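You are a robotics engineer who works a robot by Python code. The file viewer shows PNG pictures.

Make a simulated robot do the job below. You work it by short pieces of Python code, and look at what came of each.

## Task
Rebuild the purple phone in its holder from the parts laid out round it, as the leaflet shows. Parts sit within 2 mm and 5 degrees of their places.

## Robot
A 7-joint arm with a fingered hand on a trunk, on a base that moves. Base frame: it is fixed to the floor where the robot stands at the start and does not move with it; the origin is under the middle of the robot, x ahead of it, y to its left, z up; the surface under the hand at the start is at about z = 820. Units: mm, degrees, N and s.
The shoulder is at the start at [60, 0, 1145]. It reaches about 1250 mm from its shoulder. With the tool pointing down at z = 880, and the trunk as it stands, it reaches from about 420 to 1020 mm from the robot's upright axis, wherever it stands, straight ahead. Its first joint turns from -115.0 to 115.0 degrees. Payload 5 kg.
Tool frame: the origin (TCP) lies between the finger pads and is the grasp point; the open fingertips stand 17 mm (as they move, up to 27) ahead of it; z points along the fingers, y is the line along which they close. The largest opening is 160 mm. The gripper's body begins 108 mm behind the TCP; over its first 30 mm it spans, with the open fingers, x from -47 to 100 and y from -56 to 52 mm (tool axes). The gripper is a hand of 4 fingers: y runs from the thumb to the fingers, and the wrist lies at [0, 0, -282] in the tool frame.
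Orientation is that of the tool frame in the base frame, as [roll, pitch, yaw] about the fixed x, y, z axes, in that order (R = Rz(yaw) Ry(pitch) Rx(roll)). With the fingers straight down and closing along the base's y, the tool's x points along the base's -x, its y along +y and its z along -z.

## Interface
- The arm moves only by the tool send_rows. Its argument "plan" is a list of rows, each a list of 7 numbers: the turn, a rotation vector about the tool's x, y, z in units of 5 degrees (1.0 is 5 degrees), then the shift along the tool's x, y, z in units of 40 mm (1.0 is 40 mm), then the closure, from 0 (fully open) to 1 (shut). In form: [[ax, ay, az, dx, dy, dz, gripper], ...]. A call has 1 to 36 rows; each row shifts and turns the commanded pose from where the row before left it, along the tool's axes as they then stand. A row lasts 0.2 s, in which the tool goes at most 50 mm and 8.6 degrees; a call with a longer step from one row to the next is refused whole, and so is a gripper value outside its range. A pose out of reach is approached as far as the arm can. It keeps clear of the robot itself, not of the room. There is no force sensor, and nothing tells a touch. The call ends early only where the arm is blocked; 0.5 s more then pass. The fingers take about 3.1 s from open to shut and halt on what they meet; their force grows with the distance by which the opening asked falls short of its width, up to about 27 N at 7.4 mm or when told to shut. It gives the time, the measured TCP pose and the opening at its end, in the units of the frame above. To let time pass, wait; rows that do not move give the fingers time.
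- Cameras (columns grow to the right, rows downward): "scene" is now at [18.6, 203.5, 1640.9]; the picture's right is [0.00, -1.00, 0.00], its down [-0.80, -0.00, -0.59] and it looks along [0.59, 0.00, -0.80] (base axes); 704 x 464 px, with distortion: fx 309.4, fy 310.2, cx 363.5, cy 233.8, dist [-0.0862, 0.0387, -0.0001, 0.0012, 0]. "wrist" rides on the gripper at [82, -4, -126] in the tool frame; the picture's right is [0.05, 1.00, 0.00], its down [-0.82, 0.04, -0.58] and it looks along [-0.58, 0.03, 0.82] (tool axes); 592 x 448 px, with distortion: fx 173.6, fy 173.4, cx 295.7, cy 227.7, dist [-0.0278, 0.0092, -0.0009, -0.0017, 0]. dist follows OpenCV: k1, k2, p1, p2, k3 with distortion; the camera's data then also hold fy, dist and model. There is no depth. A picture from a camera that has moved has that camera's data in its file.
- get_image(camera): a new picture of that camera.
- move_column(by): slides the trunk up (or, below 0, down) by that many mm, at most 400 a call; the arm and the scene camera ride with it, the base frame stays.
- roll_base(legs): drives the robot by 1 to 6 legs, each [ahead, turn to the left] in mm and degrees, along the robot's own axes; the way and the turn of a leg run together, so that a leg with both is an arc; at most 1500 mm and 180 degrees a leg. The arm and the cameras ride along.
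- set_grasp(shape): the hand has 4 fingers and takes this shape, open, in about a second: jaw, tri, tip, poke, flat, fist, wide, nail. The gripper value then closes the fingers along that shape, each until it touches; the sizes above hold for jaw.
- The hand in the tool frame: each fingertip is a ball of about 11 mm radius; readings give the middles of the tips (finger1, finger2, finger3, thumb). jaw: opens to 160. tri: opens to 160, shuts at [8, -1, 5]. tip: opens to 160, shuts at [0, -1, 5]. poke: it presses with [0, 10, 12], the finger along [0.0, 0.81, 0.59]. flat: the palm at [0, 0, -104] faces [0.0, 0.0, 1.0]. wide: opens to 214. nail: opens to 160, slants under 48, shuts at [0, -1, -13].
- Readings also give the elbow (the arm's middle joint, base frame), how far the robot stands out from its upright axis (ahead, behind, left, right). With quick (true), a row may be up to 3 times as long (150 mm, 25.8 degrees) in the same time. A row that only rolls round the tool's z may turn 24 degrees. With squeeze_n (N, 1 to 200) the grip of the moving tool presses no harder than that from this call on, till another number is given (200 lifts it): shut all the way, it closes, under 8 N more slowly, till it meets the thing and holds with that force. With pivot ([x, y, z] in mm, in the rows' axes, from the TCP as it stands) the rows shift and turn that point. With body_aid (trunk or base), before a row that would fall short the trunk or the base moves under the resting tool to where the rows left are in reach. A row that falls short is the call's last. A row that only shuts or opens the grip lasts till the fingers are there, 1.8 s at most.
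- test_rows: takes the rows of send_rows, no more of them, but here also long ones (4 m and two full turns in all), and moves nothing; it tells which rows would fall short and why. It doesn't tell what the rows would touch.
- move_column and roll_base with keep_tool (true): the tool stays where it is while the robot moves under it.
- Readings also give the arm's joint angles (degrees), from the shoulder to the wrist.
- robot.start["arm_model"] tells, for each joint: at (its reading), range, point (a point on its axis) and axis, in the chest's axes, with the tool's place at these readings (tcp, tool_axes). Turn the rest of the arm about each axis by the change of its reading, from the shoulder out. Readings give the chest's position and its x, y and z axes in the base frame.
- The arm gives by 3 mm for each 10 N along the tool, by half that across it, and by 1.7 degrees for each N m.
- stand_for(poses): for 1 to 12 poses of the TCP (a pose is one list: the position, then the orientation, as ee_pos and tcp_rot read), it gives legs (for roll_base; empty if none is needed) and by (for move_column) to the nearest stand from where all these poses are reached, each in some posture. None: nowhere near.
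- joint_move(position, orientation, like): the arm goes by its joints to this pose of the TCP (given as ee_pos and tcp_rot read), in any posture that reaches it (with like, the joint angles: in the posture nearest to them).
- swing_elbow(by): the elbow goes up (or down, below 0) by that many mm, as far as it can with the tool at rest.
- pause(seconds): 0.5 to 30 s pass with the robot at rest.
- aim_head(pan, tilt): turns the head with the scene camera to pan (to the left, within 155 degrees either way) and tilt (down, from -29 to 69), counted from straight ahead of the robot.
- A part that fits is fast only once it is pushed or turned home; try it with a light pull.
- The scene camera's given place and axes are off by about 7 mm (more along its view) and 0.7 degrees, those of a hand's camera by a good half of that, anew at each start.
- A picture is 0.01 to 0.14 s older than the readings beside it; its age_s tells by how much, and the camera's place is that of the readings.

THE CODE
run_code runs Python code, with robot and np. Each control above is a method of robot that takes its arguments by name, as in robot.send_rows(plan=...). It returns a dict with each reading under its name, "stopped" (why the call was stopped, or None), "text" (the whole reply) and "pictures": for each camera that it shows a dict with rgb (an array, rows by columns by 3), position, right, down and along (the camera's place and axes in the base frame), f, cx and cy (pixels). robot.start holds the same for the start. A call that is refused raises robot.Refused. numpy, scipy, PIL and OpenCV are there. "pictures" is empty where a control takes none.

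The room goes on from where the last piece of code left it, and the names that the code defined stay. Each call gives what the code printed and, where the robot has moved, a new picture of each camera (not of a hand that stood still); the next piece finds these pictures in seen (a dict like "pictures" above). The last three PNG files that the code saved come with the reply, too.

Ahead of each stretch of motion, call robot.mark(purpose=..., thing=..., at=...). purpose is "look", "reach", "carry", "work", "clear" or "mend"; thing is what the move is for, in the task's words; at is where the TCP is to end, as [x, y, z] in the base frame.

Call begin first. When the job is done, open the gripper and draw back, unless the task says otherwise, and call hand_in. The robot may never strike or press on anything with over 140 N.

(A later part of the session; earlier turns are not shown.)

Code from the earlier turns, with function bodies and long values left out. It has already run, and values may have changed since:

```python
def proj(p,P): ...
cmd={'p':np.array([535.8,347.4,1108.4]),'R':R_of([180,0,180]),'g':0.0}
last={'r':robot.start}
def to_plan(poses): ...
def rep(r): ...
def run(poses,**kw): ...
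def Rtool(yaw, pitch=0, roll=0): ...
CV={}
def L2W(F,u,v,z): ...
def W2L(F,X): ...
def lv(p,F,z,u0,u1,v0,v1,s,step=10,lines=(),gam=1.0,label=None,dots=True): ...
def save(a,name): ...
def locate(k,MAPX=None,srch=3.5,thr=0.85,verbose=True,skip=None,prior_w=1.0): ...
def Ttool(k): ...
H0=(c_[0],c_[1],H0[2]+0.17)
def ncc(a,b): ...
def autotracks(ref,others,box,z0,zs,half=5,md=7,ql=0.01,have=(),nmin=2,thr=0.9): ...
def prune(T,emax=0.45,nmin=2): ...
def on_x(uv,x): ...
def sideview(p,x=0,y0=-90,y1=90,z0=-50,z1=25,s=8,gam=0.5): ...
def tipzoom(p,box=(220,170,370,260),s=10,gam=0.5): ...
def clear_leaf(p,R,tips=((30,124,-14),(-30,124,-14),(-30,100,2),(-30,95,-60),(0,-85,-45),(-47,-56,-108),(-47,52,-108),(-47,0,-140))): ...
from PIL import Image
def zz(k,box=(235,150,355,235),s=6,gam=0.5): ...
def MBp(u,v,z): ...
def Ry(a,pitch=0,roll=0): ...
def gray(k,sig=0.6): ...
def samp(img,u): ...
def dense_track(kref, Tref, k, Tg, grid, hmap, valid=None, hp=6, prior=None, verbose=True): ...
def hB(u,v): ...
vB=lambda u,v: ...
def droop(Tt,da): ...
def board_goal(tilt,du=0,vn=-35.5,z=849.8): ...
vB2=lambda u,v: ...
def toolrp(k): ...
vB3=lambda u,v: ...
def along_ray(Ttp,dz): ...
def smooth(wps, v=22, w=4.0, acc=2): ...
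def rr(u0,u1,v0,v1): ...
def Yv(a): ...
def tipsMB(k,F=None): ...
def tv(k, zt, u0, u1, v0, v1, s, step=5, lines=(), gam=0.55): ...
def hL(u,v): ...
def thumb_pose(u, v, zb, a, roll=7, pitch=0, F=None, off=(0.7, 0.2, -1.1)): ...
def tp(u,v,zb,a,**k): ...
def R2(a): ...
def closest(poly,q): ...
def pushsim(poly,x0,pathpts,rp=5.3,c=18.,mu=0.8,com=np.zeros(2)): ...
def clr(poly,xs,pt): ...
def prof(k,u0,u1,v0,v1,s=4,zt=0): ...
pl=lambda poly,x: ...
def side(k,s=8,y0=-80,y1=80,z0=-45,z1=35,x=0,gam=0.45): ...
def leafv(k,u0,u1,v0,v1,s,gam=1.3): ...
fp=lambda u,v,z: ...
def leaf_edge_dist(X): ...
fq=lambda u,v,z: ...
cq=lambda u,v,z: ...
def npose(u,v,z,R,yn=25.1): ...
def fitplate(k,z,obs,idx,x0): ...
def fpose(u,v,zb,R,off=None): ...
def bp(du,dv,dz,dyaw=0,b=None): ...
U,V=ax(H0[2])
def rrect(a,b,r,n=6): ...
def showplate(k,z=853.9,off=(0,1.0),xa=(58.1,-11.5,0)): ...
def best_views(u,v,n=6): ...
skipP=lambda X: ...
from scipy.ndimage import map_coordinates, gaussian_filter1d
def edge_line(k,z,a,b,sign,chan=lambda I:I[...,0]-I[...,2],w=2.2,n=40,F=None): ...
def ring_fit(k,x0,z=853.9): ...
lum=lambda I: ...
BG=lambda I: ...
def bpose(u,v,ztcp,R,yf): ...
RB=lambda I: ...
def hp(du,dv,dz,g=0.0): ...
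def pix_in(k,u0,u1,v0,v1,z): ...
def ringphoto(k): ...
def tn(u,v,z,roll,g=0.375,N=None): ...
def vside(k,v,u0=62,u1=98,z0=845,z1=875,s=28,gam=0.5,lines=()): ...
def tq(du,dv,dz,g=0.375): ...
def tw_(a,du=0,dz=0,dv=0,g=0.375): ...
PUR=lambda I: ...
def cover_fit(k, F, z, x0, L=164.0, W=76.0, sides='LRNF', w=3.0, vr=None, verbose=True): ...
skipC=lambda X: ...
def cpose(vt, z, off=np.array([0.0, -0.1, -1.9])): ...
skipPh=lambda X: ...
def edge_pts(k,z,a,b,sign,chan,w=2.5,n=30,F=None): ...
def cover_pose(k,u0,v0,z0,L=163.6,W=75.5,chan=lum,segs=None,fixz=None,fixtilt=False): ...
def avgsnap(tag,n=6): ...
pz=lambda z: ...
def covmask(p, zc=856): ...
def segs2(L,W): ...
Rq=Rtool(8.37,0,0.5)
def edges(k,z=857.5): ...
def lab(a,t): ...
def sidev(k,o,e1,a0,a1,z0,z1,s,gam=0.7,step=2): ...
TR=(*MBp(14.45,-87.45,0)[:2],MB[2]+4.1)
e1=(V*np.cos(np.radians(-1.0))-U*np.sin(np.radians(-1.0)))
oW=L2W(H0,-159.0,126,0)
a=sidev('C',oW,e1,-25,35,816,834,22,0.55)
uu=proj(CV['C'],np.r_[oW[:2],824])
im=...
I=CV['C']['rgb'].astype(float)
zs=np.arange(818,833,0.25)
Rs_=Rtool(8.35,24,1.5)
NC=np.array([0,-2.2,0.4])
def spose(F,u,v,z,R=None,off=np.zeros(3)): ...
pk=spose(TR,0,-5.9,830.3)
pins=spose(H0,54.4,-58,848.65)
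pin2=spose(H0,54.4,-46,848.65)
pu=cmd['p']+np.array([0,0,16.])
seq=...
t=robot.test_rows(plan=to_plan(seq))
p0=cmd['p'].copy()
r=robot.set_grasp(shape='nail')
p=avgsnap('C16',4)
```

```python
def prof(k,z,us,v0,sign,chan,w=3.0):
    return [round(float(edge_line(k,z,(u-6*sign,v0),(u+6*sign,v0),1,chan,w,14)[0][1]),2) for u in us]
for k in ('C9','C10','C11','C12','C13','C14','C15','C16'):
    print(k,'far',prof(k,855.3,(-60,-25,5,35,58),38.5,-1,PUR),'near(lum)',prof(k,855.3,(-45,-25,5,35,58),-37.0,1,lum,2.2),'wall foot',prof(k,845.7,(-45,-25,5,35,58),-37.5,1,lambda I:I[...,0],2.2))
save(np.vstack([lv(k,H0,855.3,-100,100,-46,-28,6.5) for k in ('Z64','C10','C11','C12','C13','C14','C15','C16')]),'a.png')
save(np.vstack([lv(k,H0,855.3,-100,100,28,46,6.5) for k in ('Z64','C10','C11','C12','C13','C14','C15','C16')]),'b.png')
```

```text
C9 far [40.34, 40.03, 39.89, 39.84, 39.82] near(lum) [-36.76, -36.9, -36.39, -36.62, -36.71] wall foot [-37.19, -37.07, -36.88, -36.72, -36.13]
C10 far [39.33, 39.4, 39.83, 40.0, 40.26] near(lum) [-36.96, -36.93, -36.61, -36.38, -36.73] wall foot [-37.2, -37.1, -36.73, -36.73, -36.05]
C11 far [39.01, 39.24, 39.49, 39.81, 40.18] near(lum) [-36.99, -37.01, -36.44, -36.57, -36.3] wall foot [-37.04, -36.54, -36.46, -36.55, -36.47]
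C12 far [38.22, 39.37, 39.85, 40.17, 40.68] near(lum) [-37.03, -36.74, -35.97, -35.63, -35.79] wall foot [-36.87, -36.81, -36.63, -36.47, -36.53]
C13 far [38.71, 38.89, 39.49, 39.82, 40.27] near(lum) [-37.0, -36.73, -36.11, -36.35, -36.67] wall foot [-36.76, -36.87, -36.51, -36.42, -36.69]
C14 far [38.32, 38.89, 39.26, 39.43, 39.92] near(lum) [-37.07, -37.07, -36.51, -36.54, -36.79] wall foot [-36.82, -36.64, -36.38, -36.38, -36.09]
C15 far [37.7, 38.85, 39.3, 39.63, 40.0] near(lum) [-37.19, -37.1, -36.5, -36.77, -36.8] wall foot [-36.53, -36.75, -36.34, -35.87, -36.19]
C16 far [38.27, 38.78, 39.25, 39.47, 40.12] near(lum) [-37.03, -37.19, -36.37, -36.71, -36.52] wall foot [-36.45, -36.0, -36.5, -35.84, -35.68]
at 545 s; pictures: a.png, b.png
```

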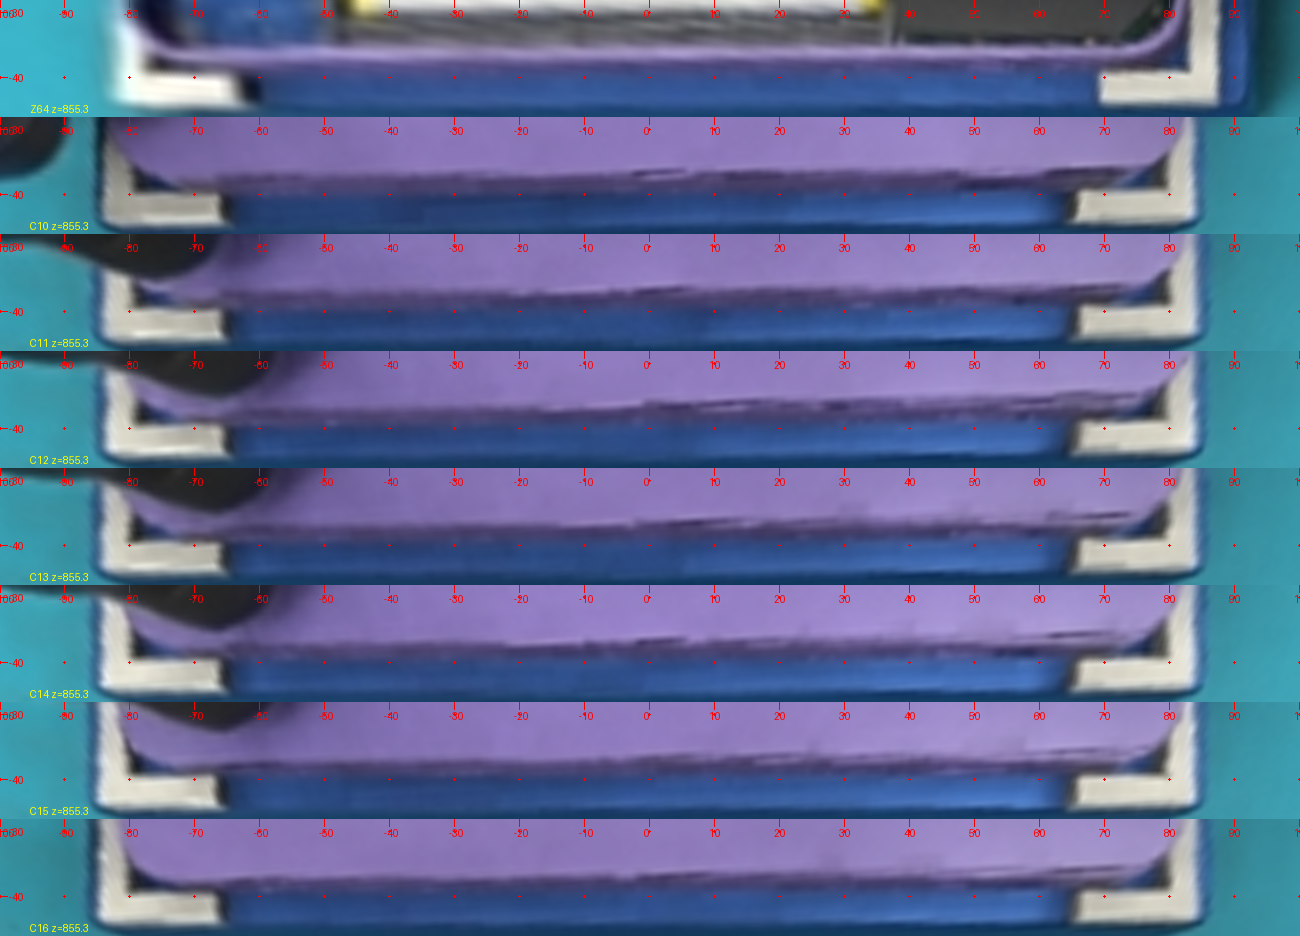

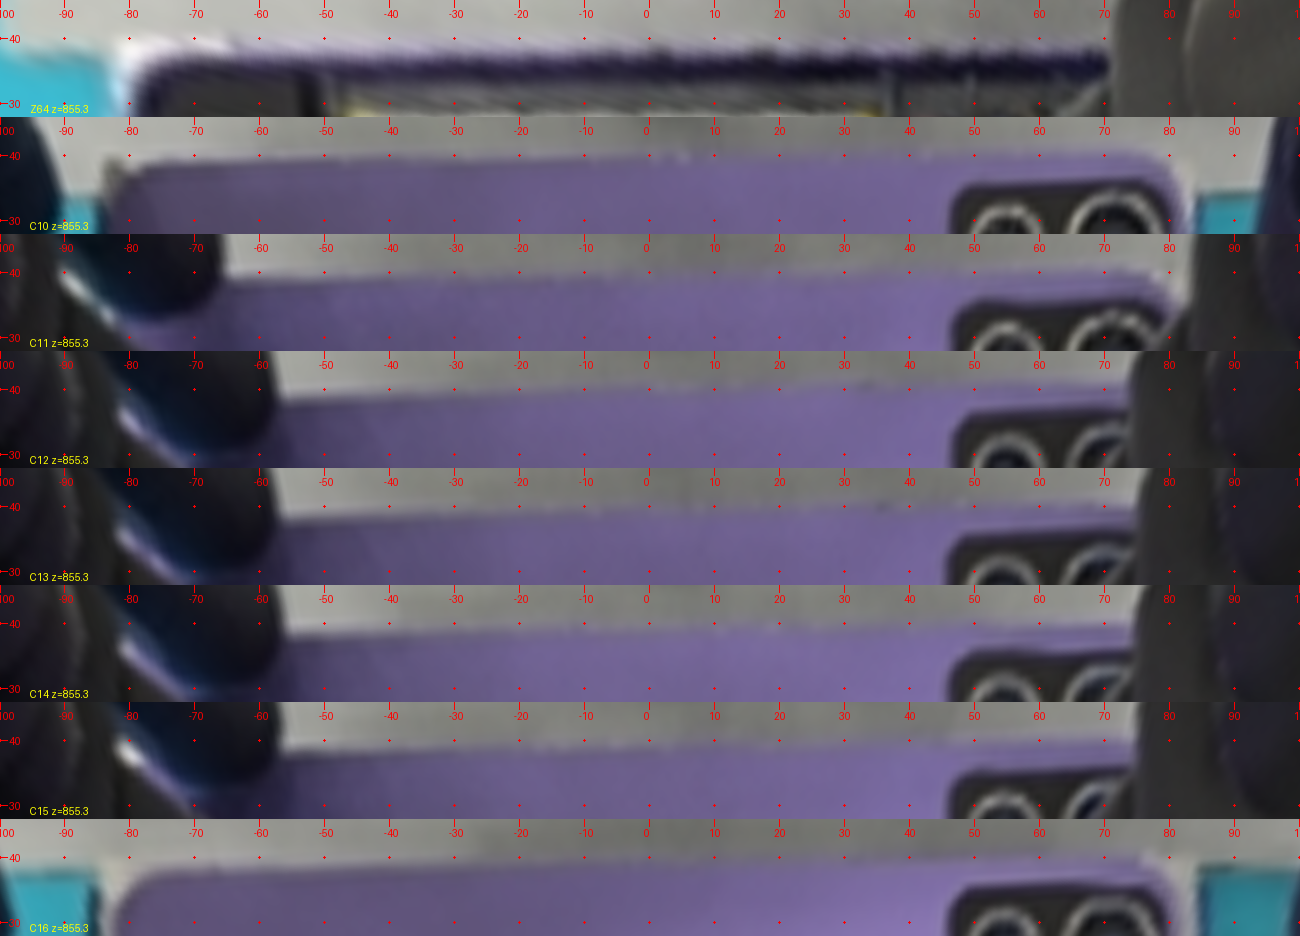

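```python
offS=np.array([0.3,-1.3,-0.7])
phv=spose(TR,0,-5.9-4,842,off=offS)
robot.mark(purpose='reach',thing='SIM tray',at=[float(x) for x in spose(TR,0,-5.9,830.3)])
p0=cmd['p'].copy()
wps=[(spose(TR,-2,-45,894,off=offS),Rtool(8.35,12,1.2),0.42),(spose(TR,0,-20,876,off=offS),Rtool(8.35,22,1.5),0.80),(phv,Rs_,0.885)]
P=smooth(wps,v=9,w=2.5)
for p_,R_,g_ in P[::2]:
    op=160*(1-g_); zt=18 if op>60 else 2
    print(round(g_,2),[np.round(W2L(H0,p_+R_@np.array(t))).tolist() for t in ((0,op/2+11,zt),(0,-op/2-13,zt),(30,124,-14),(30,90,-48),(100,0,-108))])
r=run(P,squeeze_n=8)
print(r['fingertips'],r['joint angles'])
p=avgsnap('T1',4); covmask(p); locate('T1',skip=skipPh); print(tipsMB('T1',TR))
save(zz('T1',(235,150,355,235),8,0.7),'b.png')
save(lv('T1',TR,831.0,-30,30,-25,25,16,step=5,gam=0.8),'a.png')
```

```text
0.02 [[-88.0, 13.0, 877.0], [93.0, 13.0, 875.0], [-122.0, -19.0, 908.0], [-88.0, -21.0, 941.0], [3.0, -94.0, 996.0]]
0.12 [[-80.0, 22.0, 877.0], [85.0, 23.0, 875.0], [-122.0, -11.0, 907.0], [-87.0, -14.0, 940.0], [4.0, -89.0, 992.0]]
0.23 [[-71.0, 33.0, 877.0], [76.0, 33.0, 875.0], [-122.0, -1.0, 906.0], [-87.0, -6.0, 939.0], [4.0, -83.0, 987.0]]
0.35 [[-61.0, 42.0, 877.0], [68.0, 43.0, 875.0], [-121.0, 7.0, 905.0], [-86.0, 1.0, 937.0], [5.0, -78.0, 982.0]]
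0.46 [[-51.0, 52.0, 877.0], [59.0, 52.0, 875.0], [-121.0, 15.0, 903.0], [-86.0, 8.0, 935.0], [5.0, -74.0, 976.0]]
0.59 [[-40.0, 61.0, 874.0], [49.0, 62.0, 872.0], [-120.0, 23.0, 898.0], [-85.0, 13.0, 929.0], [6.0, -70.0, 965.0]]
0.72 [[-29.0, 64.0, 882.0], [40.0, 65.0, 881.0], [-119.0, 30.0, 889.0], [-84.0, 19.0, 921.0], [7.0, -67.0, 951.0]]
0.8 [[-22.0, 71.0, 874.0], [34.0, 71.0, 873.0], [-119.0, 36.0, 880.0], [-84.0, 24.0, 911.0], [8.0, -63.0, 938.0]]
0.86 [[-18.0, 76.0, 860.0], [30.0, 77.0, 859.0], [-119.0, 41.0, 865.0], [-84.0, 28.0, 896.0], [8.0, -59.0, 921.0]]
0.88 [[-16.0, 80.0, 844.0], [27.0, 81.0, 843.0], [-119.0, 45.0, 849.0], [-84.0, 32.0, 879.0], [8.0, -56.0, 903.0]]
t 549.5 pos [612.7, 287.5, 841.8] rot [178.4, 24.0, -171.7] err [-1.3  2.5  0.1] [ 0.1  0.  -0. ] open 19.7 stopped None
[[30.1, 124.5, -14.2], [0.2, 18.1, -12.7], [-29.8, 122.7, -13.0], [0.0, -22.8, -14.2]] [-63.4, 43.5, -38.8, 125.9, -70.3, -16.1, 12.3]
T1 n 39 med 0.13 corr [-0.1  -0.01 -0.02 -0.05  0.31  0.14] sd [0.14 0.21 0.19] tcp [612.92 286.8  842.36] vs cmd [-1.04  1.83  0.64] [-0.09 -0.   -0.05]
[array([-126.9,  -45.3,  845.9]), array([-20.6, -16.3, 854.3]), array([-125.2,    9.9,  869.1]), array([ 20.3, -16.3, 854.8])]
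at 549 s; pictures: scene, wrist, b.png, a.png
```

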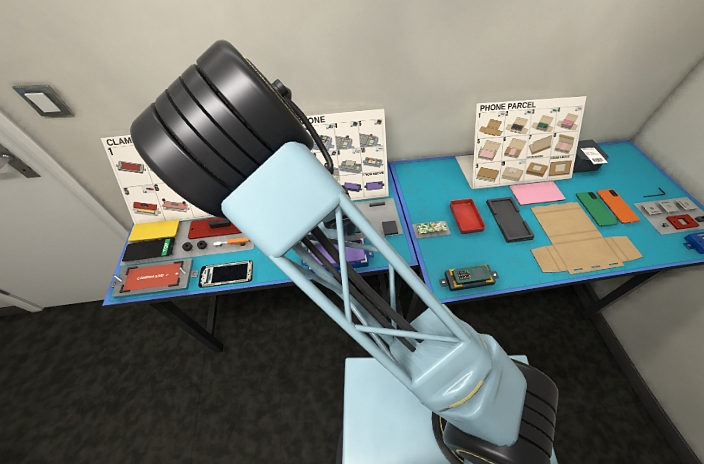

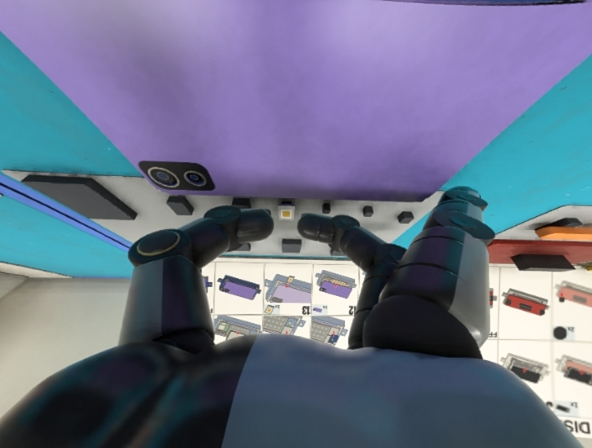

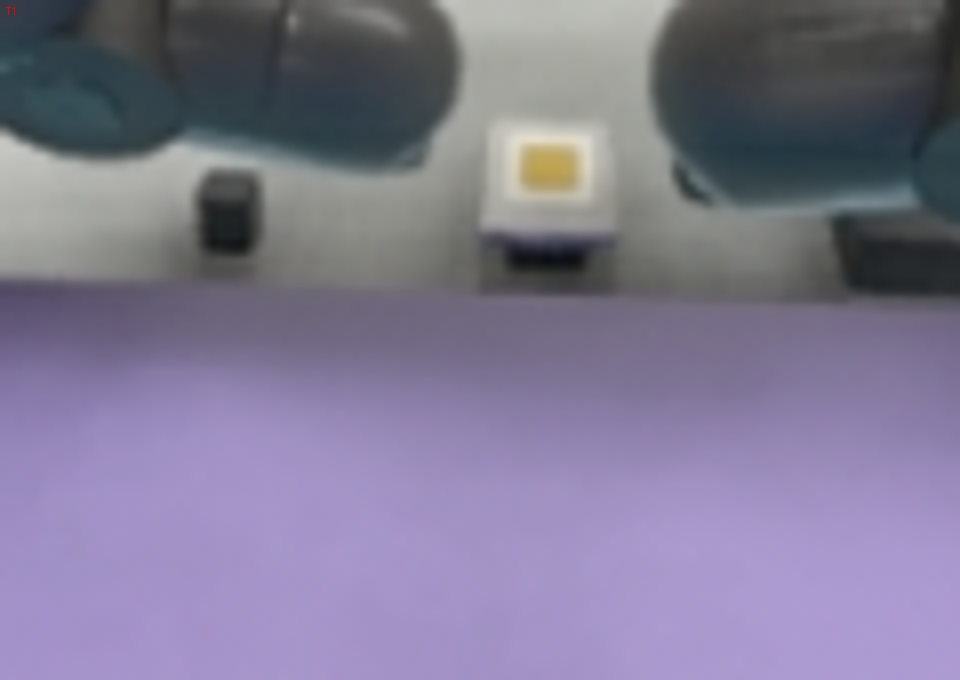

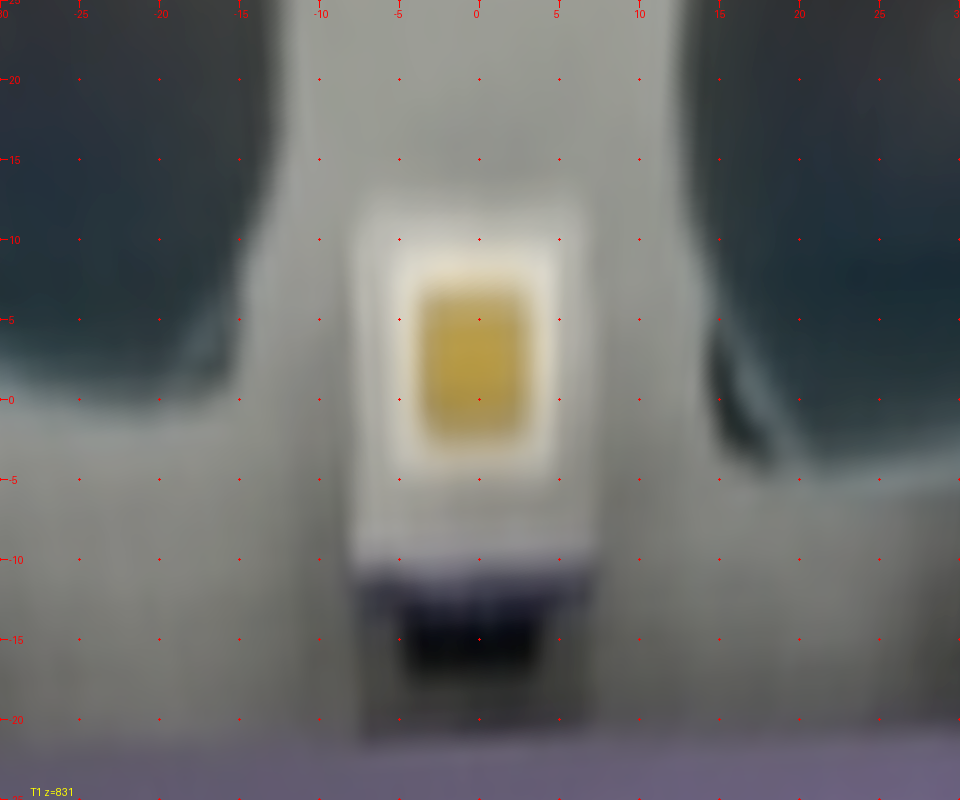

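```python
ims=[side(k,s=14,y0=-40,y1=40,z0=-22,z1=10,x=5,gam=0.5) for k in ('T1','Y8')]
save(np.vstack(ims),'a.png')
ims=[side(k,s=14,y0=-40,y1=40,z0=-22,z1=10,x=5,gam=0.5) for k in ('O4','Y11')]
save(np.vstack(ims),'b.png')
save(lv('T1',H0,855.3,-90,90,-45,45,7,gam=0.8),'c.png')
```

```text
at 549 s; pictures: a.png, b.png, c.png
```

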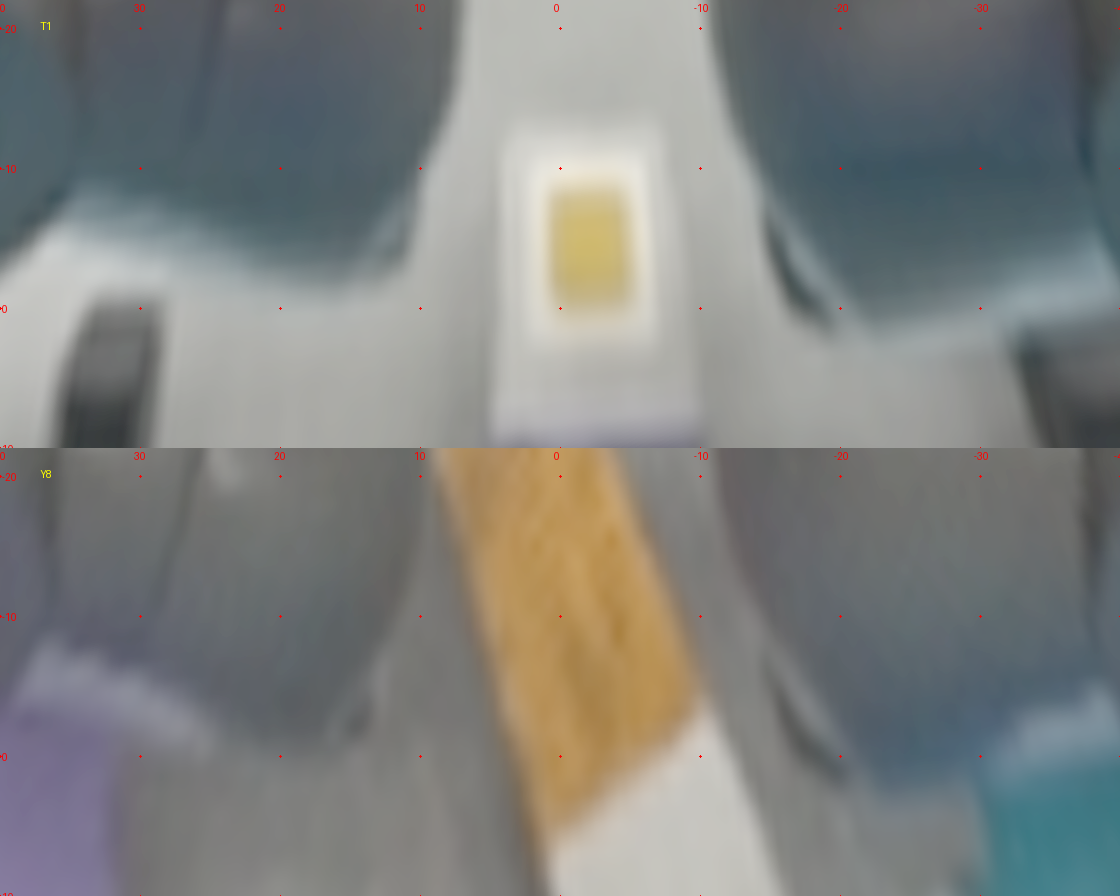

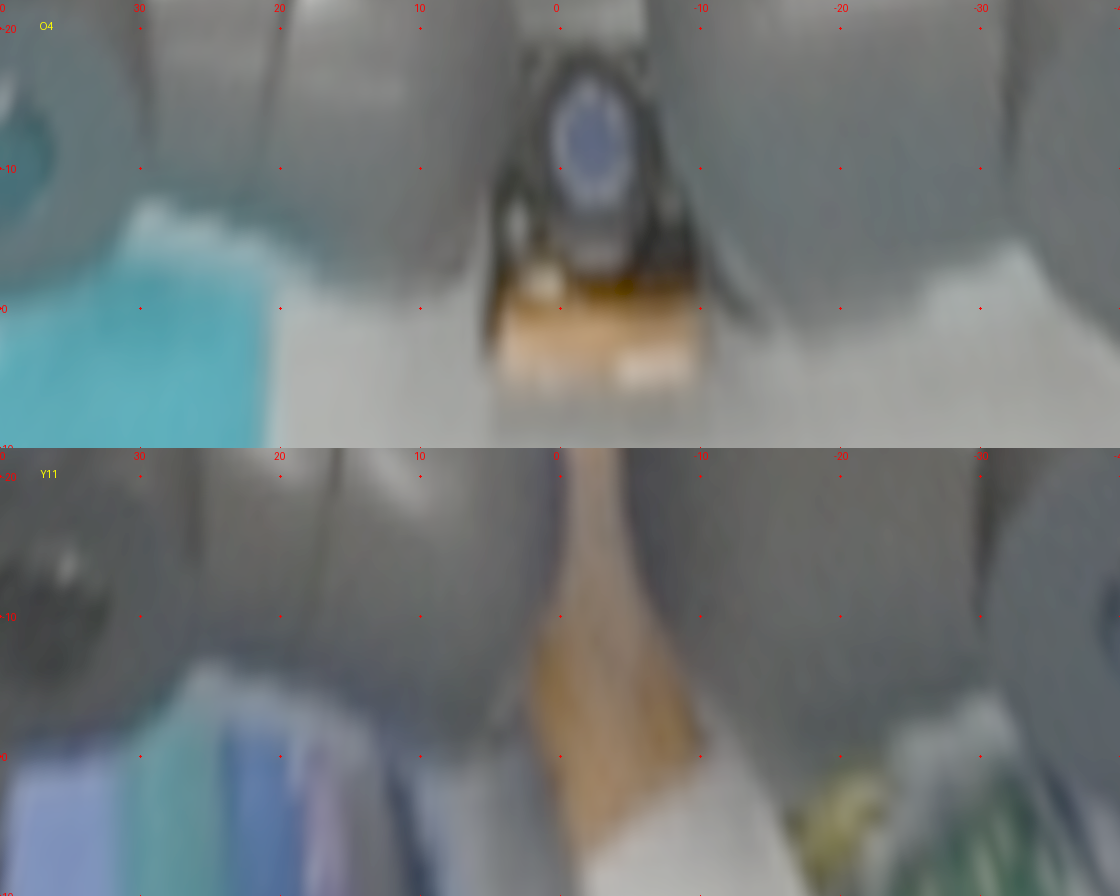

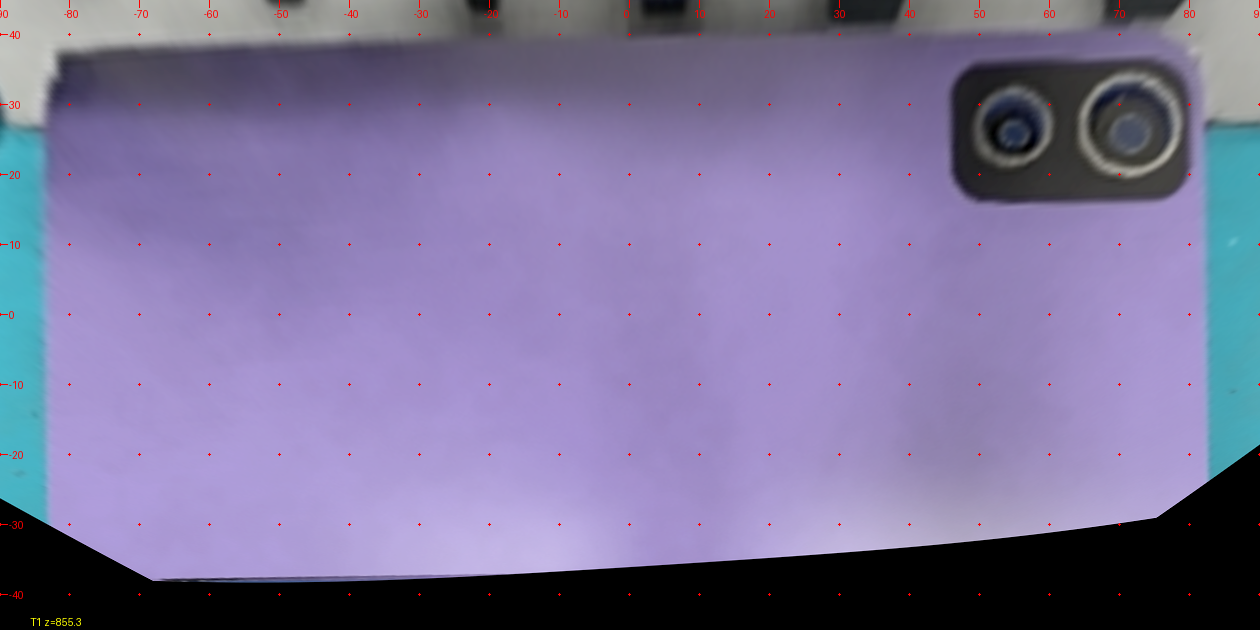

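```python
NC=np.array([0,-2.3,0.7])
offS=np.array([1.0,-1.8,-0.64])
pk=spose(TR,-0.1,-5.6,830.3,off=offS)
r=run(smooth([(pk,Rs_,0.885)],v=4,acc=2))
print(r['fingertips'])
p=avgsnap('T2',4); covmask(p); locate('T2',skip=skipPh); print(tipsMB('T2',TR))
def nailpos(k,F): return np.round(W2L(F,(Ttool(k)@np.r_[NC,1])[:3]),2)
print('nail mid',nailpos('T2',TR))
save(zz('T2',(255,170,325,235),12,0.7),'b.png')
save(lv('T2',TR,830.5,-30,30,-25,25,16,step=5,gam=0.8),'a.png')
```

```text
t 550.9 pos [618.3, 286.5, 831.6] rot [178.6, 24.0, -171.7] err [-0.5  1.2  1.2] [-0.1 -0.  -0.1] open 19.4 stopped None
[[30.4, 125.3, -14.8], [-0.2, 19.7, -12.2], [-30.2, 122.4, -14.6], [-0.2, -21.7, -14.3]]
T2 n 31 med 0.09 corr [ 0.01  0.01  0.07 -0.39  0.01  0.11] sd [0.18 0.38 0.27] tcp [617.88 287.36 831.7 ] vs cmd [-0.88  2.09  1.35] [-0.08  0.03 -0.02]
[array([-127.5,  -40.9,  835.7]), array([-22. , -10.7, 843.4]), array([-124.7,   14.6,  860.1]), array([ 19.4, -11.1, 844.4])]
nail mid [-3.7000e-01 -5.4400e+00  8.3101e+02]
at 551 s; pictures: scene, wrist, b.png, a.png
```

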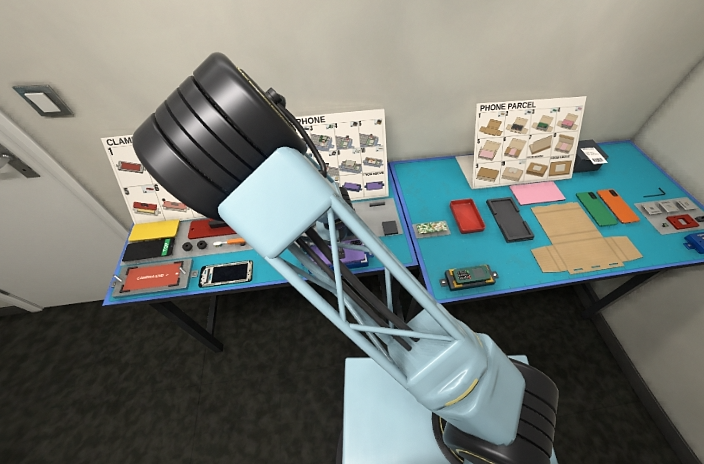

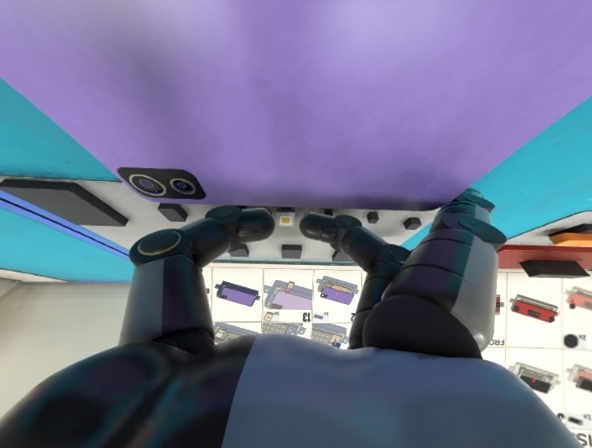

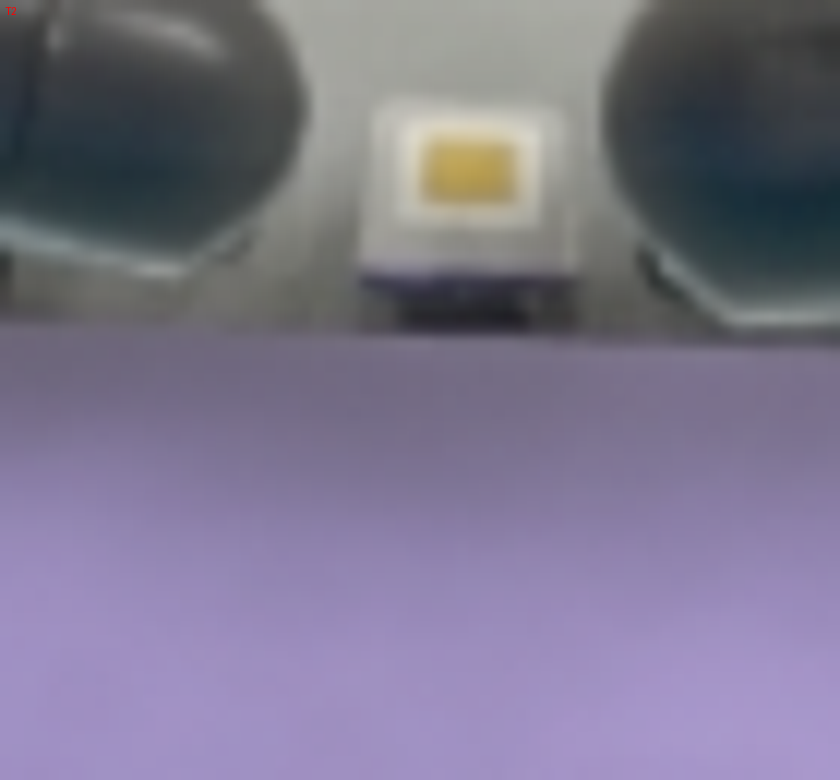

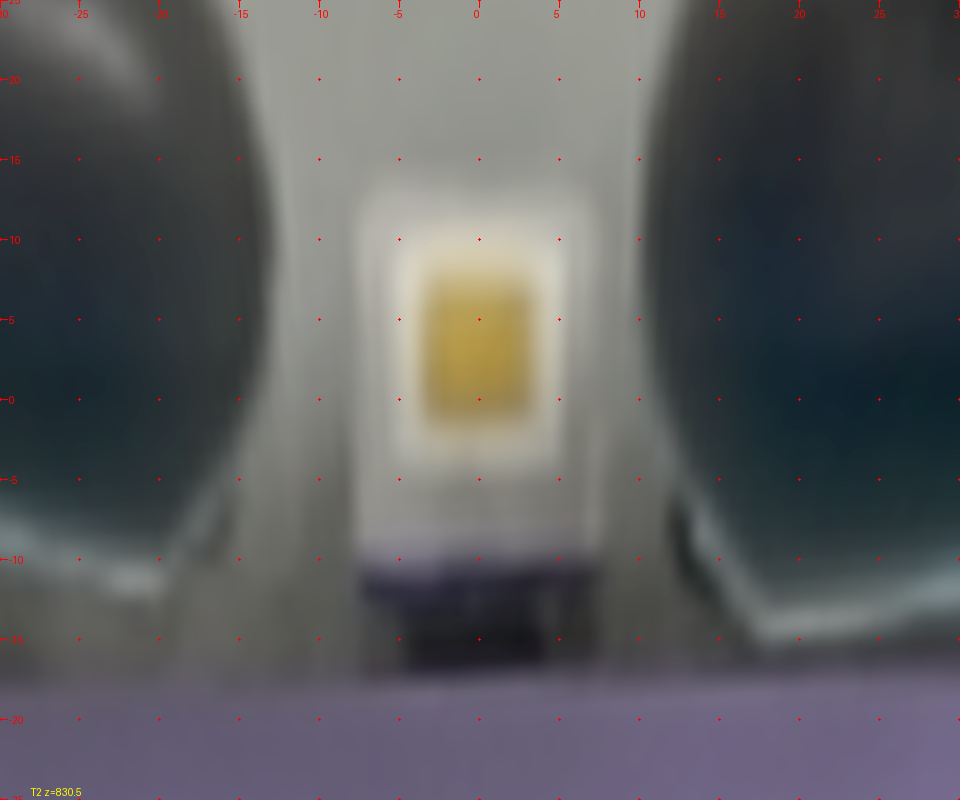

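```python
pk2=pk+np.array([0,0,-0.85])+0.3*U
r=run([(pk2,Rs_,0.90),(pk2,Rs_,0.912),(pk2,Rs_,0.92)],squeeze_n=3)
print(r['fingertips'])
p=avgsnap('T3',3); covmask(p); locate('T3',skip=skipPh); print(tipsMB('T3',TR)); print('nail mid',nailpos('T3',TR))
save(lv('T3',TR,830.5,-30,30,-25,25,16,step=5,gam=0.8),'a.png')
```

```text
t 552.2 pos [618.4, 286.9, 830.7] rot [178.2, 23.9, -172.0] err [-0.4  1.9  1.2] [ 0.3  0.1 -0.2] open 12.6 stopped None
[[30.2, 122.9, -13.7], [0.0, 17.1, -12.2], [-30.4, 121.6, -12.5], [-0.1, -19.1, -13.7]]
T3 n 31 med 0.09 corr [-0.04  0.04  0.    0.27 -0.07 -0.21] sd [0.2  0.33 0.31] tcp [618.16 287.26 830.58] vs cmd [-0.65  2.29  1.08] [ 0.21  0.16 -0.2 ]
[array([-125.1,  -39.6,  834.3]), array([-19.3, -10.6, 842.2]), array([-123.6,   16.3,  857.7]), array([ 17. , -10.8, 842.6])]
nail mid [-2.3000e-01 -5.2000e+00  8.2988e+02]
at 552 s; pictures: scene, wrist, a.png
```

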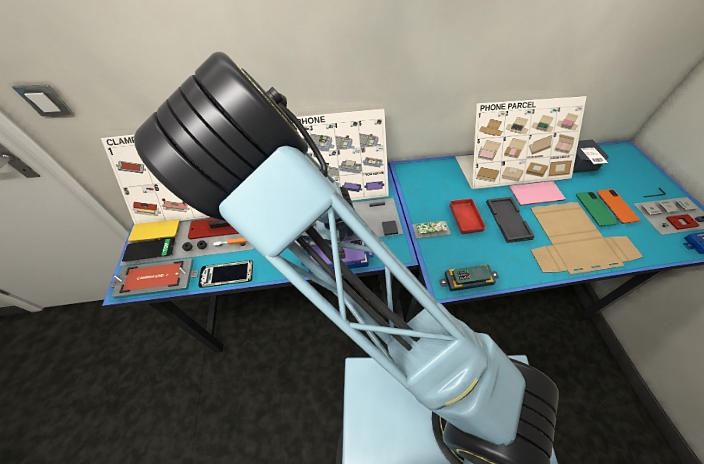

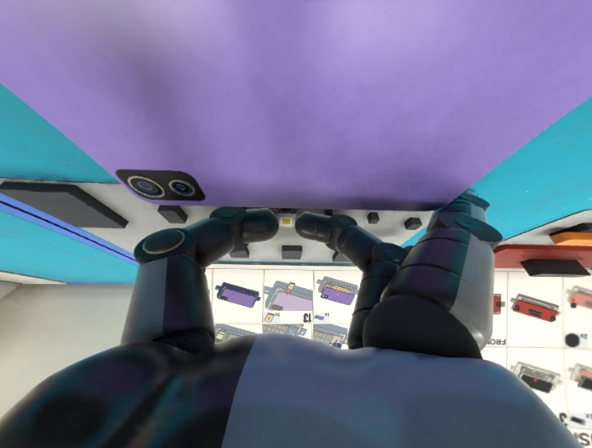

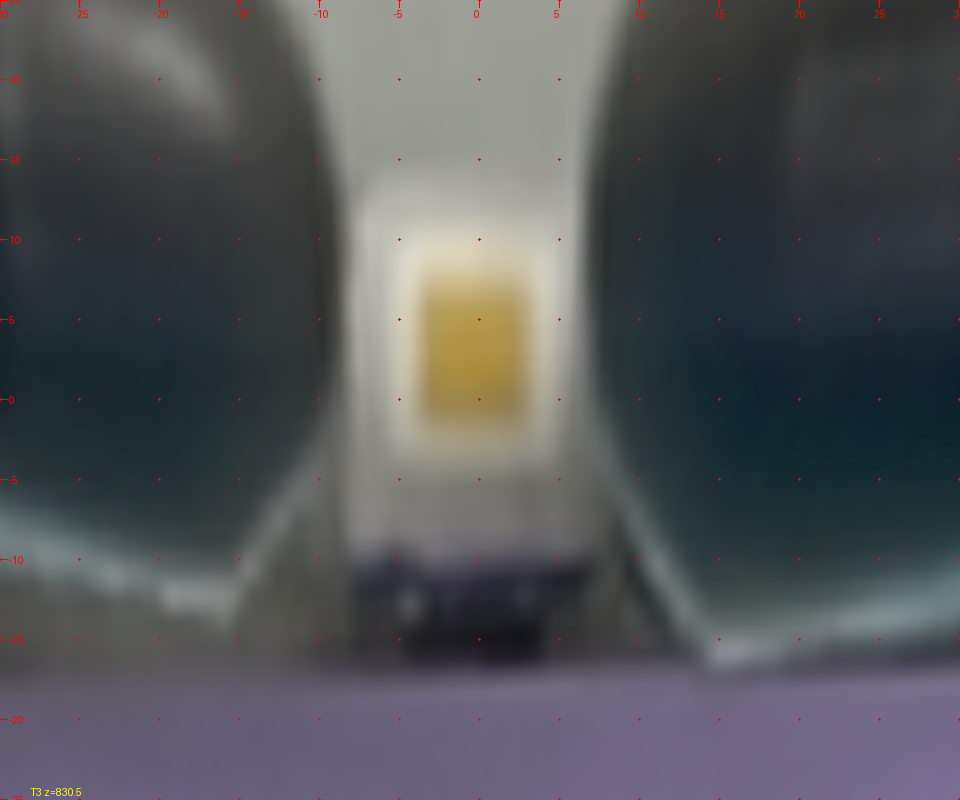

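```python
pk3=pk2+np.array([0,0,0.15])
r=run([(pk3,Rs_,g) for g in (0.935,0.95,0.965,0.98,0.99,0.99)],squeeze_n=3)
print(r['fingertips'])
p=avgsnap('T4',3); covmask(p); locate('T4',skip=skipPh); print(tipsMB('T4',TR)); print('nail mid',nailpos('T4',TR))
save(lv('T4',TR,830.5,-30,30,-25,25,16,step=5,gam=0.7),'a.png')
save(np.hstack([zz(k,(265,185,315,235),12,0.6) for k in ('T3','T4')]),'b.png')
```

```text
t 554.2 pos [617.4, 289.9, 832.2] rot [177.7, 23.8, -172.2] err [-1.4  4.9  2.5] [ 0.7  0.3 -0.2] open 7.9 stopped None
[[29.7, 120.6, -11.6], [-0.4, 13.5, -12.3], [-29.7, 111.4, -3.9], [0.2, -17.3, -14.0]]
T4 n 31 med 0.11 corr [-0.12 -0.03 -0.16 -0.86  1.23  0.47] sd [0.17 0.23 0.23] tcp [615.83 290.51 831.95] vs cmd [-2.98  5.54  2.29] [ 0.57  0.36 -0.38]
[array([-126.5,  -39.8,  834.8]), array([-19.1, -12. , 843.8]), array([-117. ,   17.8,  851.3]), array([ 11.7, -13.1, 844.1])]
nail mid [ -3.79  -7.04 831.23]
at 554 s; pictures: scene, wrist, a.png, b.png
```

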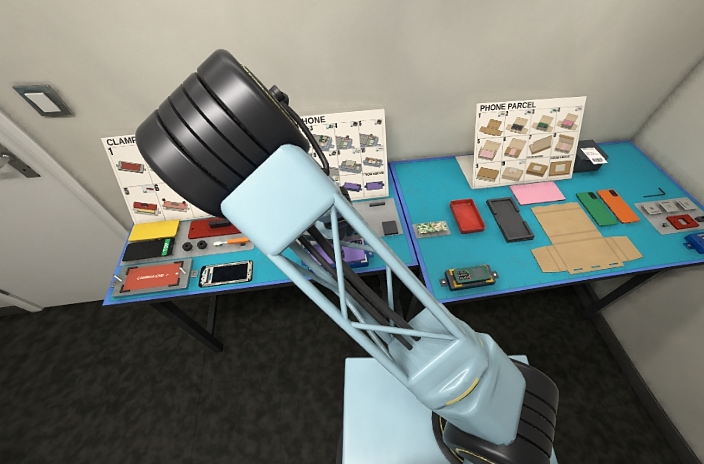

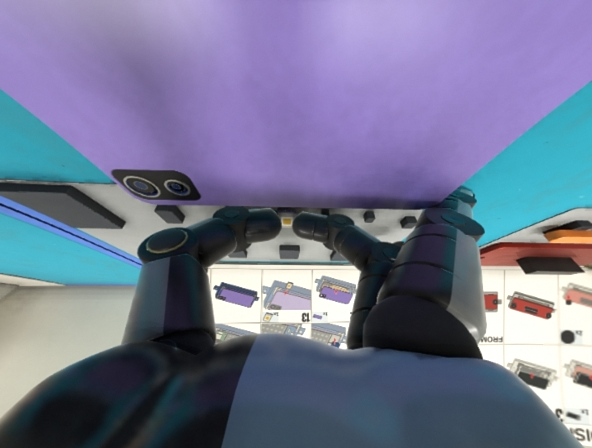

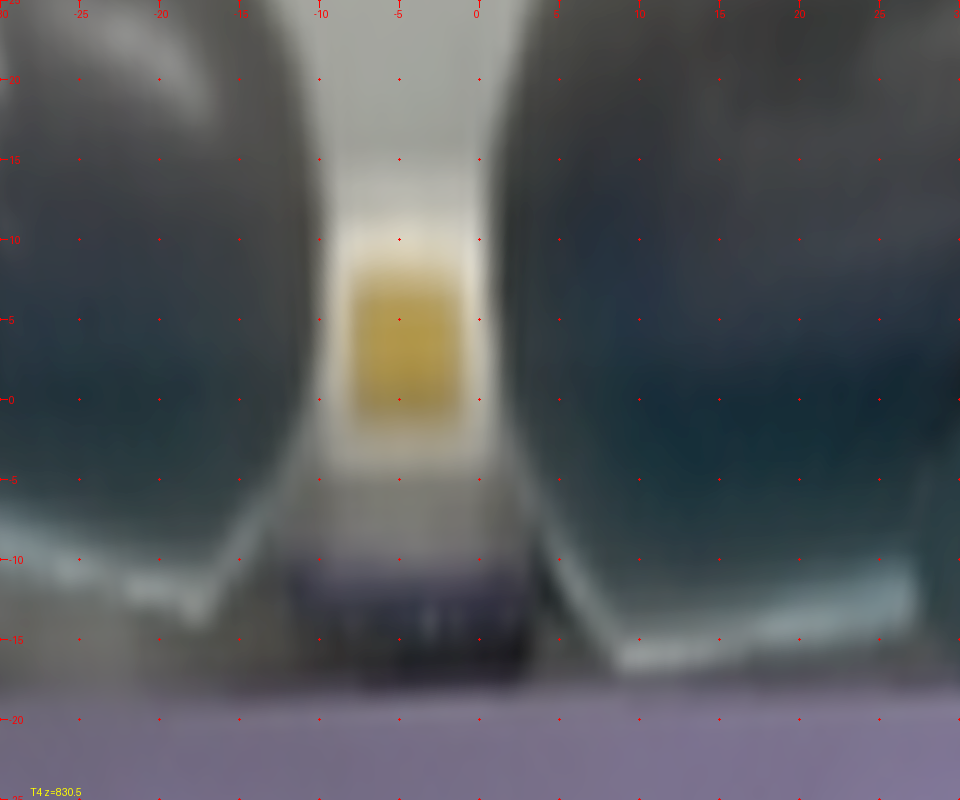

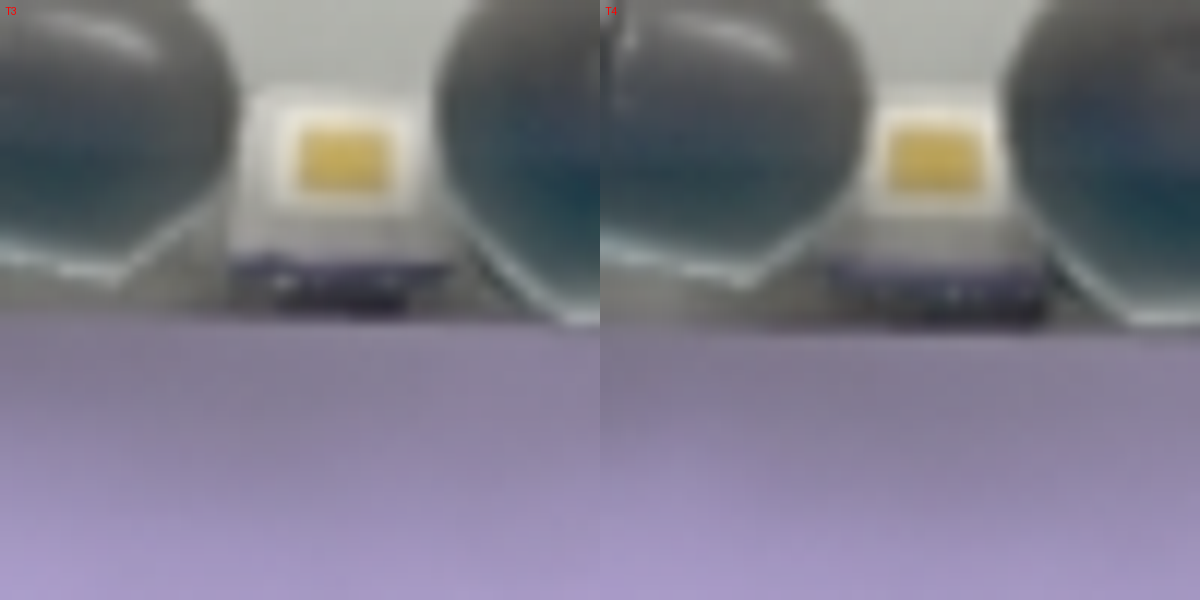

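```python
robot.mark(purpose='carry',thing='SIM tray',at=[float(x) for x in spose(H0,54.4,-46,848.65)])
r=run([(pk3+np.array([0,0,z]),Rs_,0.99) for z in (1.5,4,8,13,18,22,24)])
print(r['fingertips'])
p=avgsnap('T5',3); covmask(p); locate('T5',skip=skipPh); print(tipsMB('T5',TR)); print('nail mid',nailpos('T5',TR))
save(np.hstack([zz(k,(265,185,315,235),9,0.6) for k in ('T3','T4','T5')]),'b.png')
```

```text
t 556.0 pos [617.9, 285.8, 853.8] rot [178.6, 24.0, -171.8] err [-0.9  0.8  0.1] [-0.1 -0.  -0.2] open 7.5 stopped None
[[29.9, 113.9, -5.1], [-0.4, 13.5, -12.3], [-29.7, 111.4, -3.9], [0.2, -17.3, -14.0]]
T5 n 45 med 0.12 corr [ 0.   -0.1   0.07  0.61  0.05 -0.07] sd [0.18 0.26 0.27] tcp [617.88 286.71 854.19] vs cmd [-0.93  1.73  0.54] [-0.03 -0.08 -0.03]
[array([-115.7,  -36.5,  849.3]), array([-15.2, -10.7, 865.9]), array([-113.3,   18.4,  872.4]), array([ 15.6, -11.6, 866.5])]
nail mid [ 2.700e-01 -5.540e+00  8.535e+02]
at 556 s; pictures: scene, wrist, b.png
```

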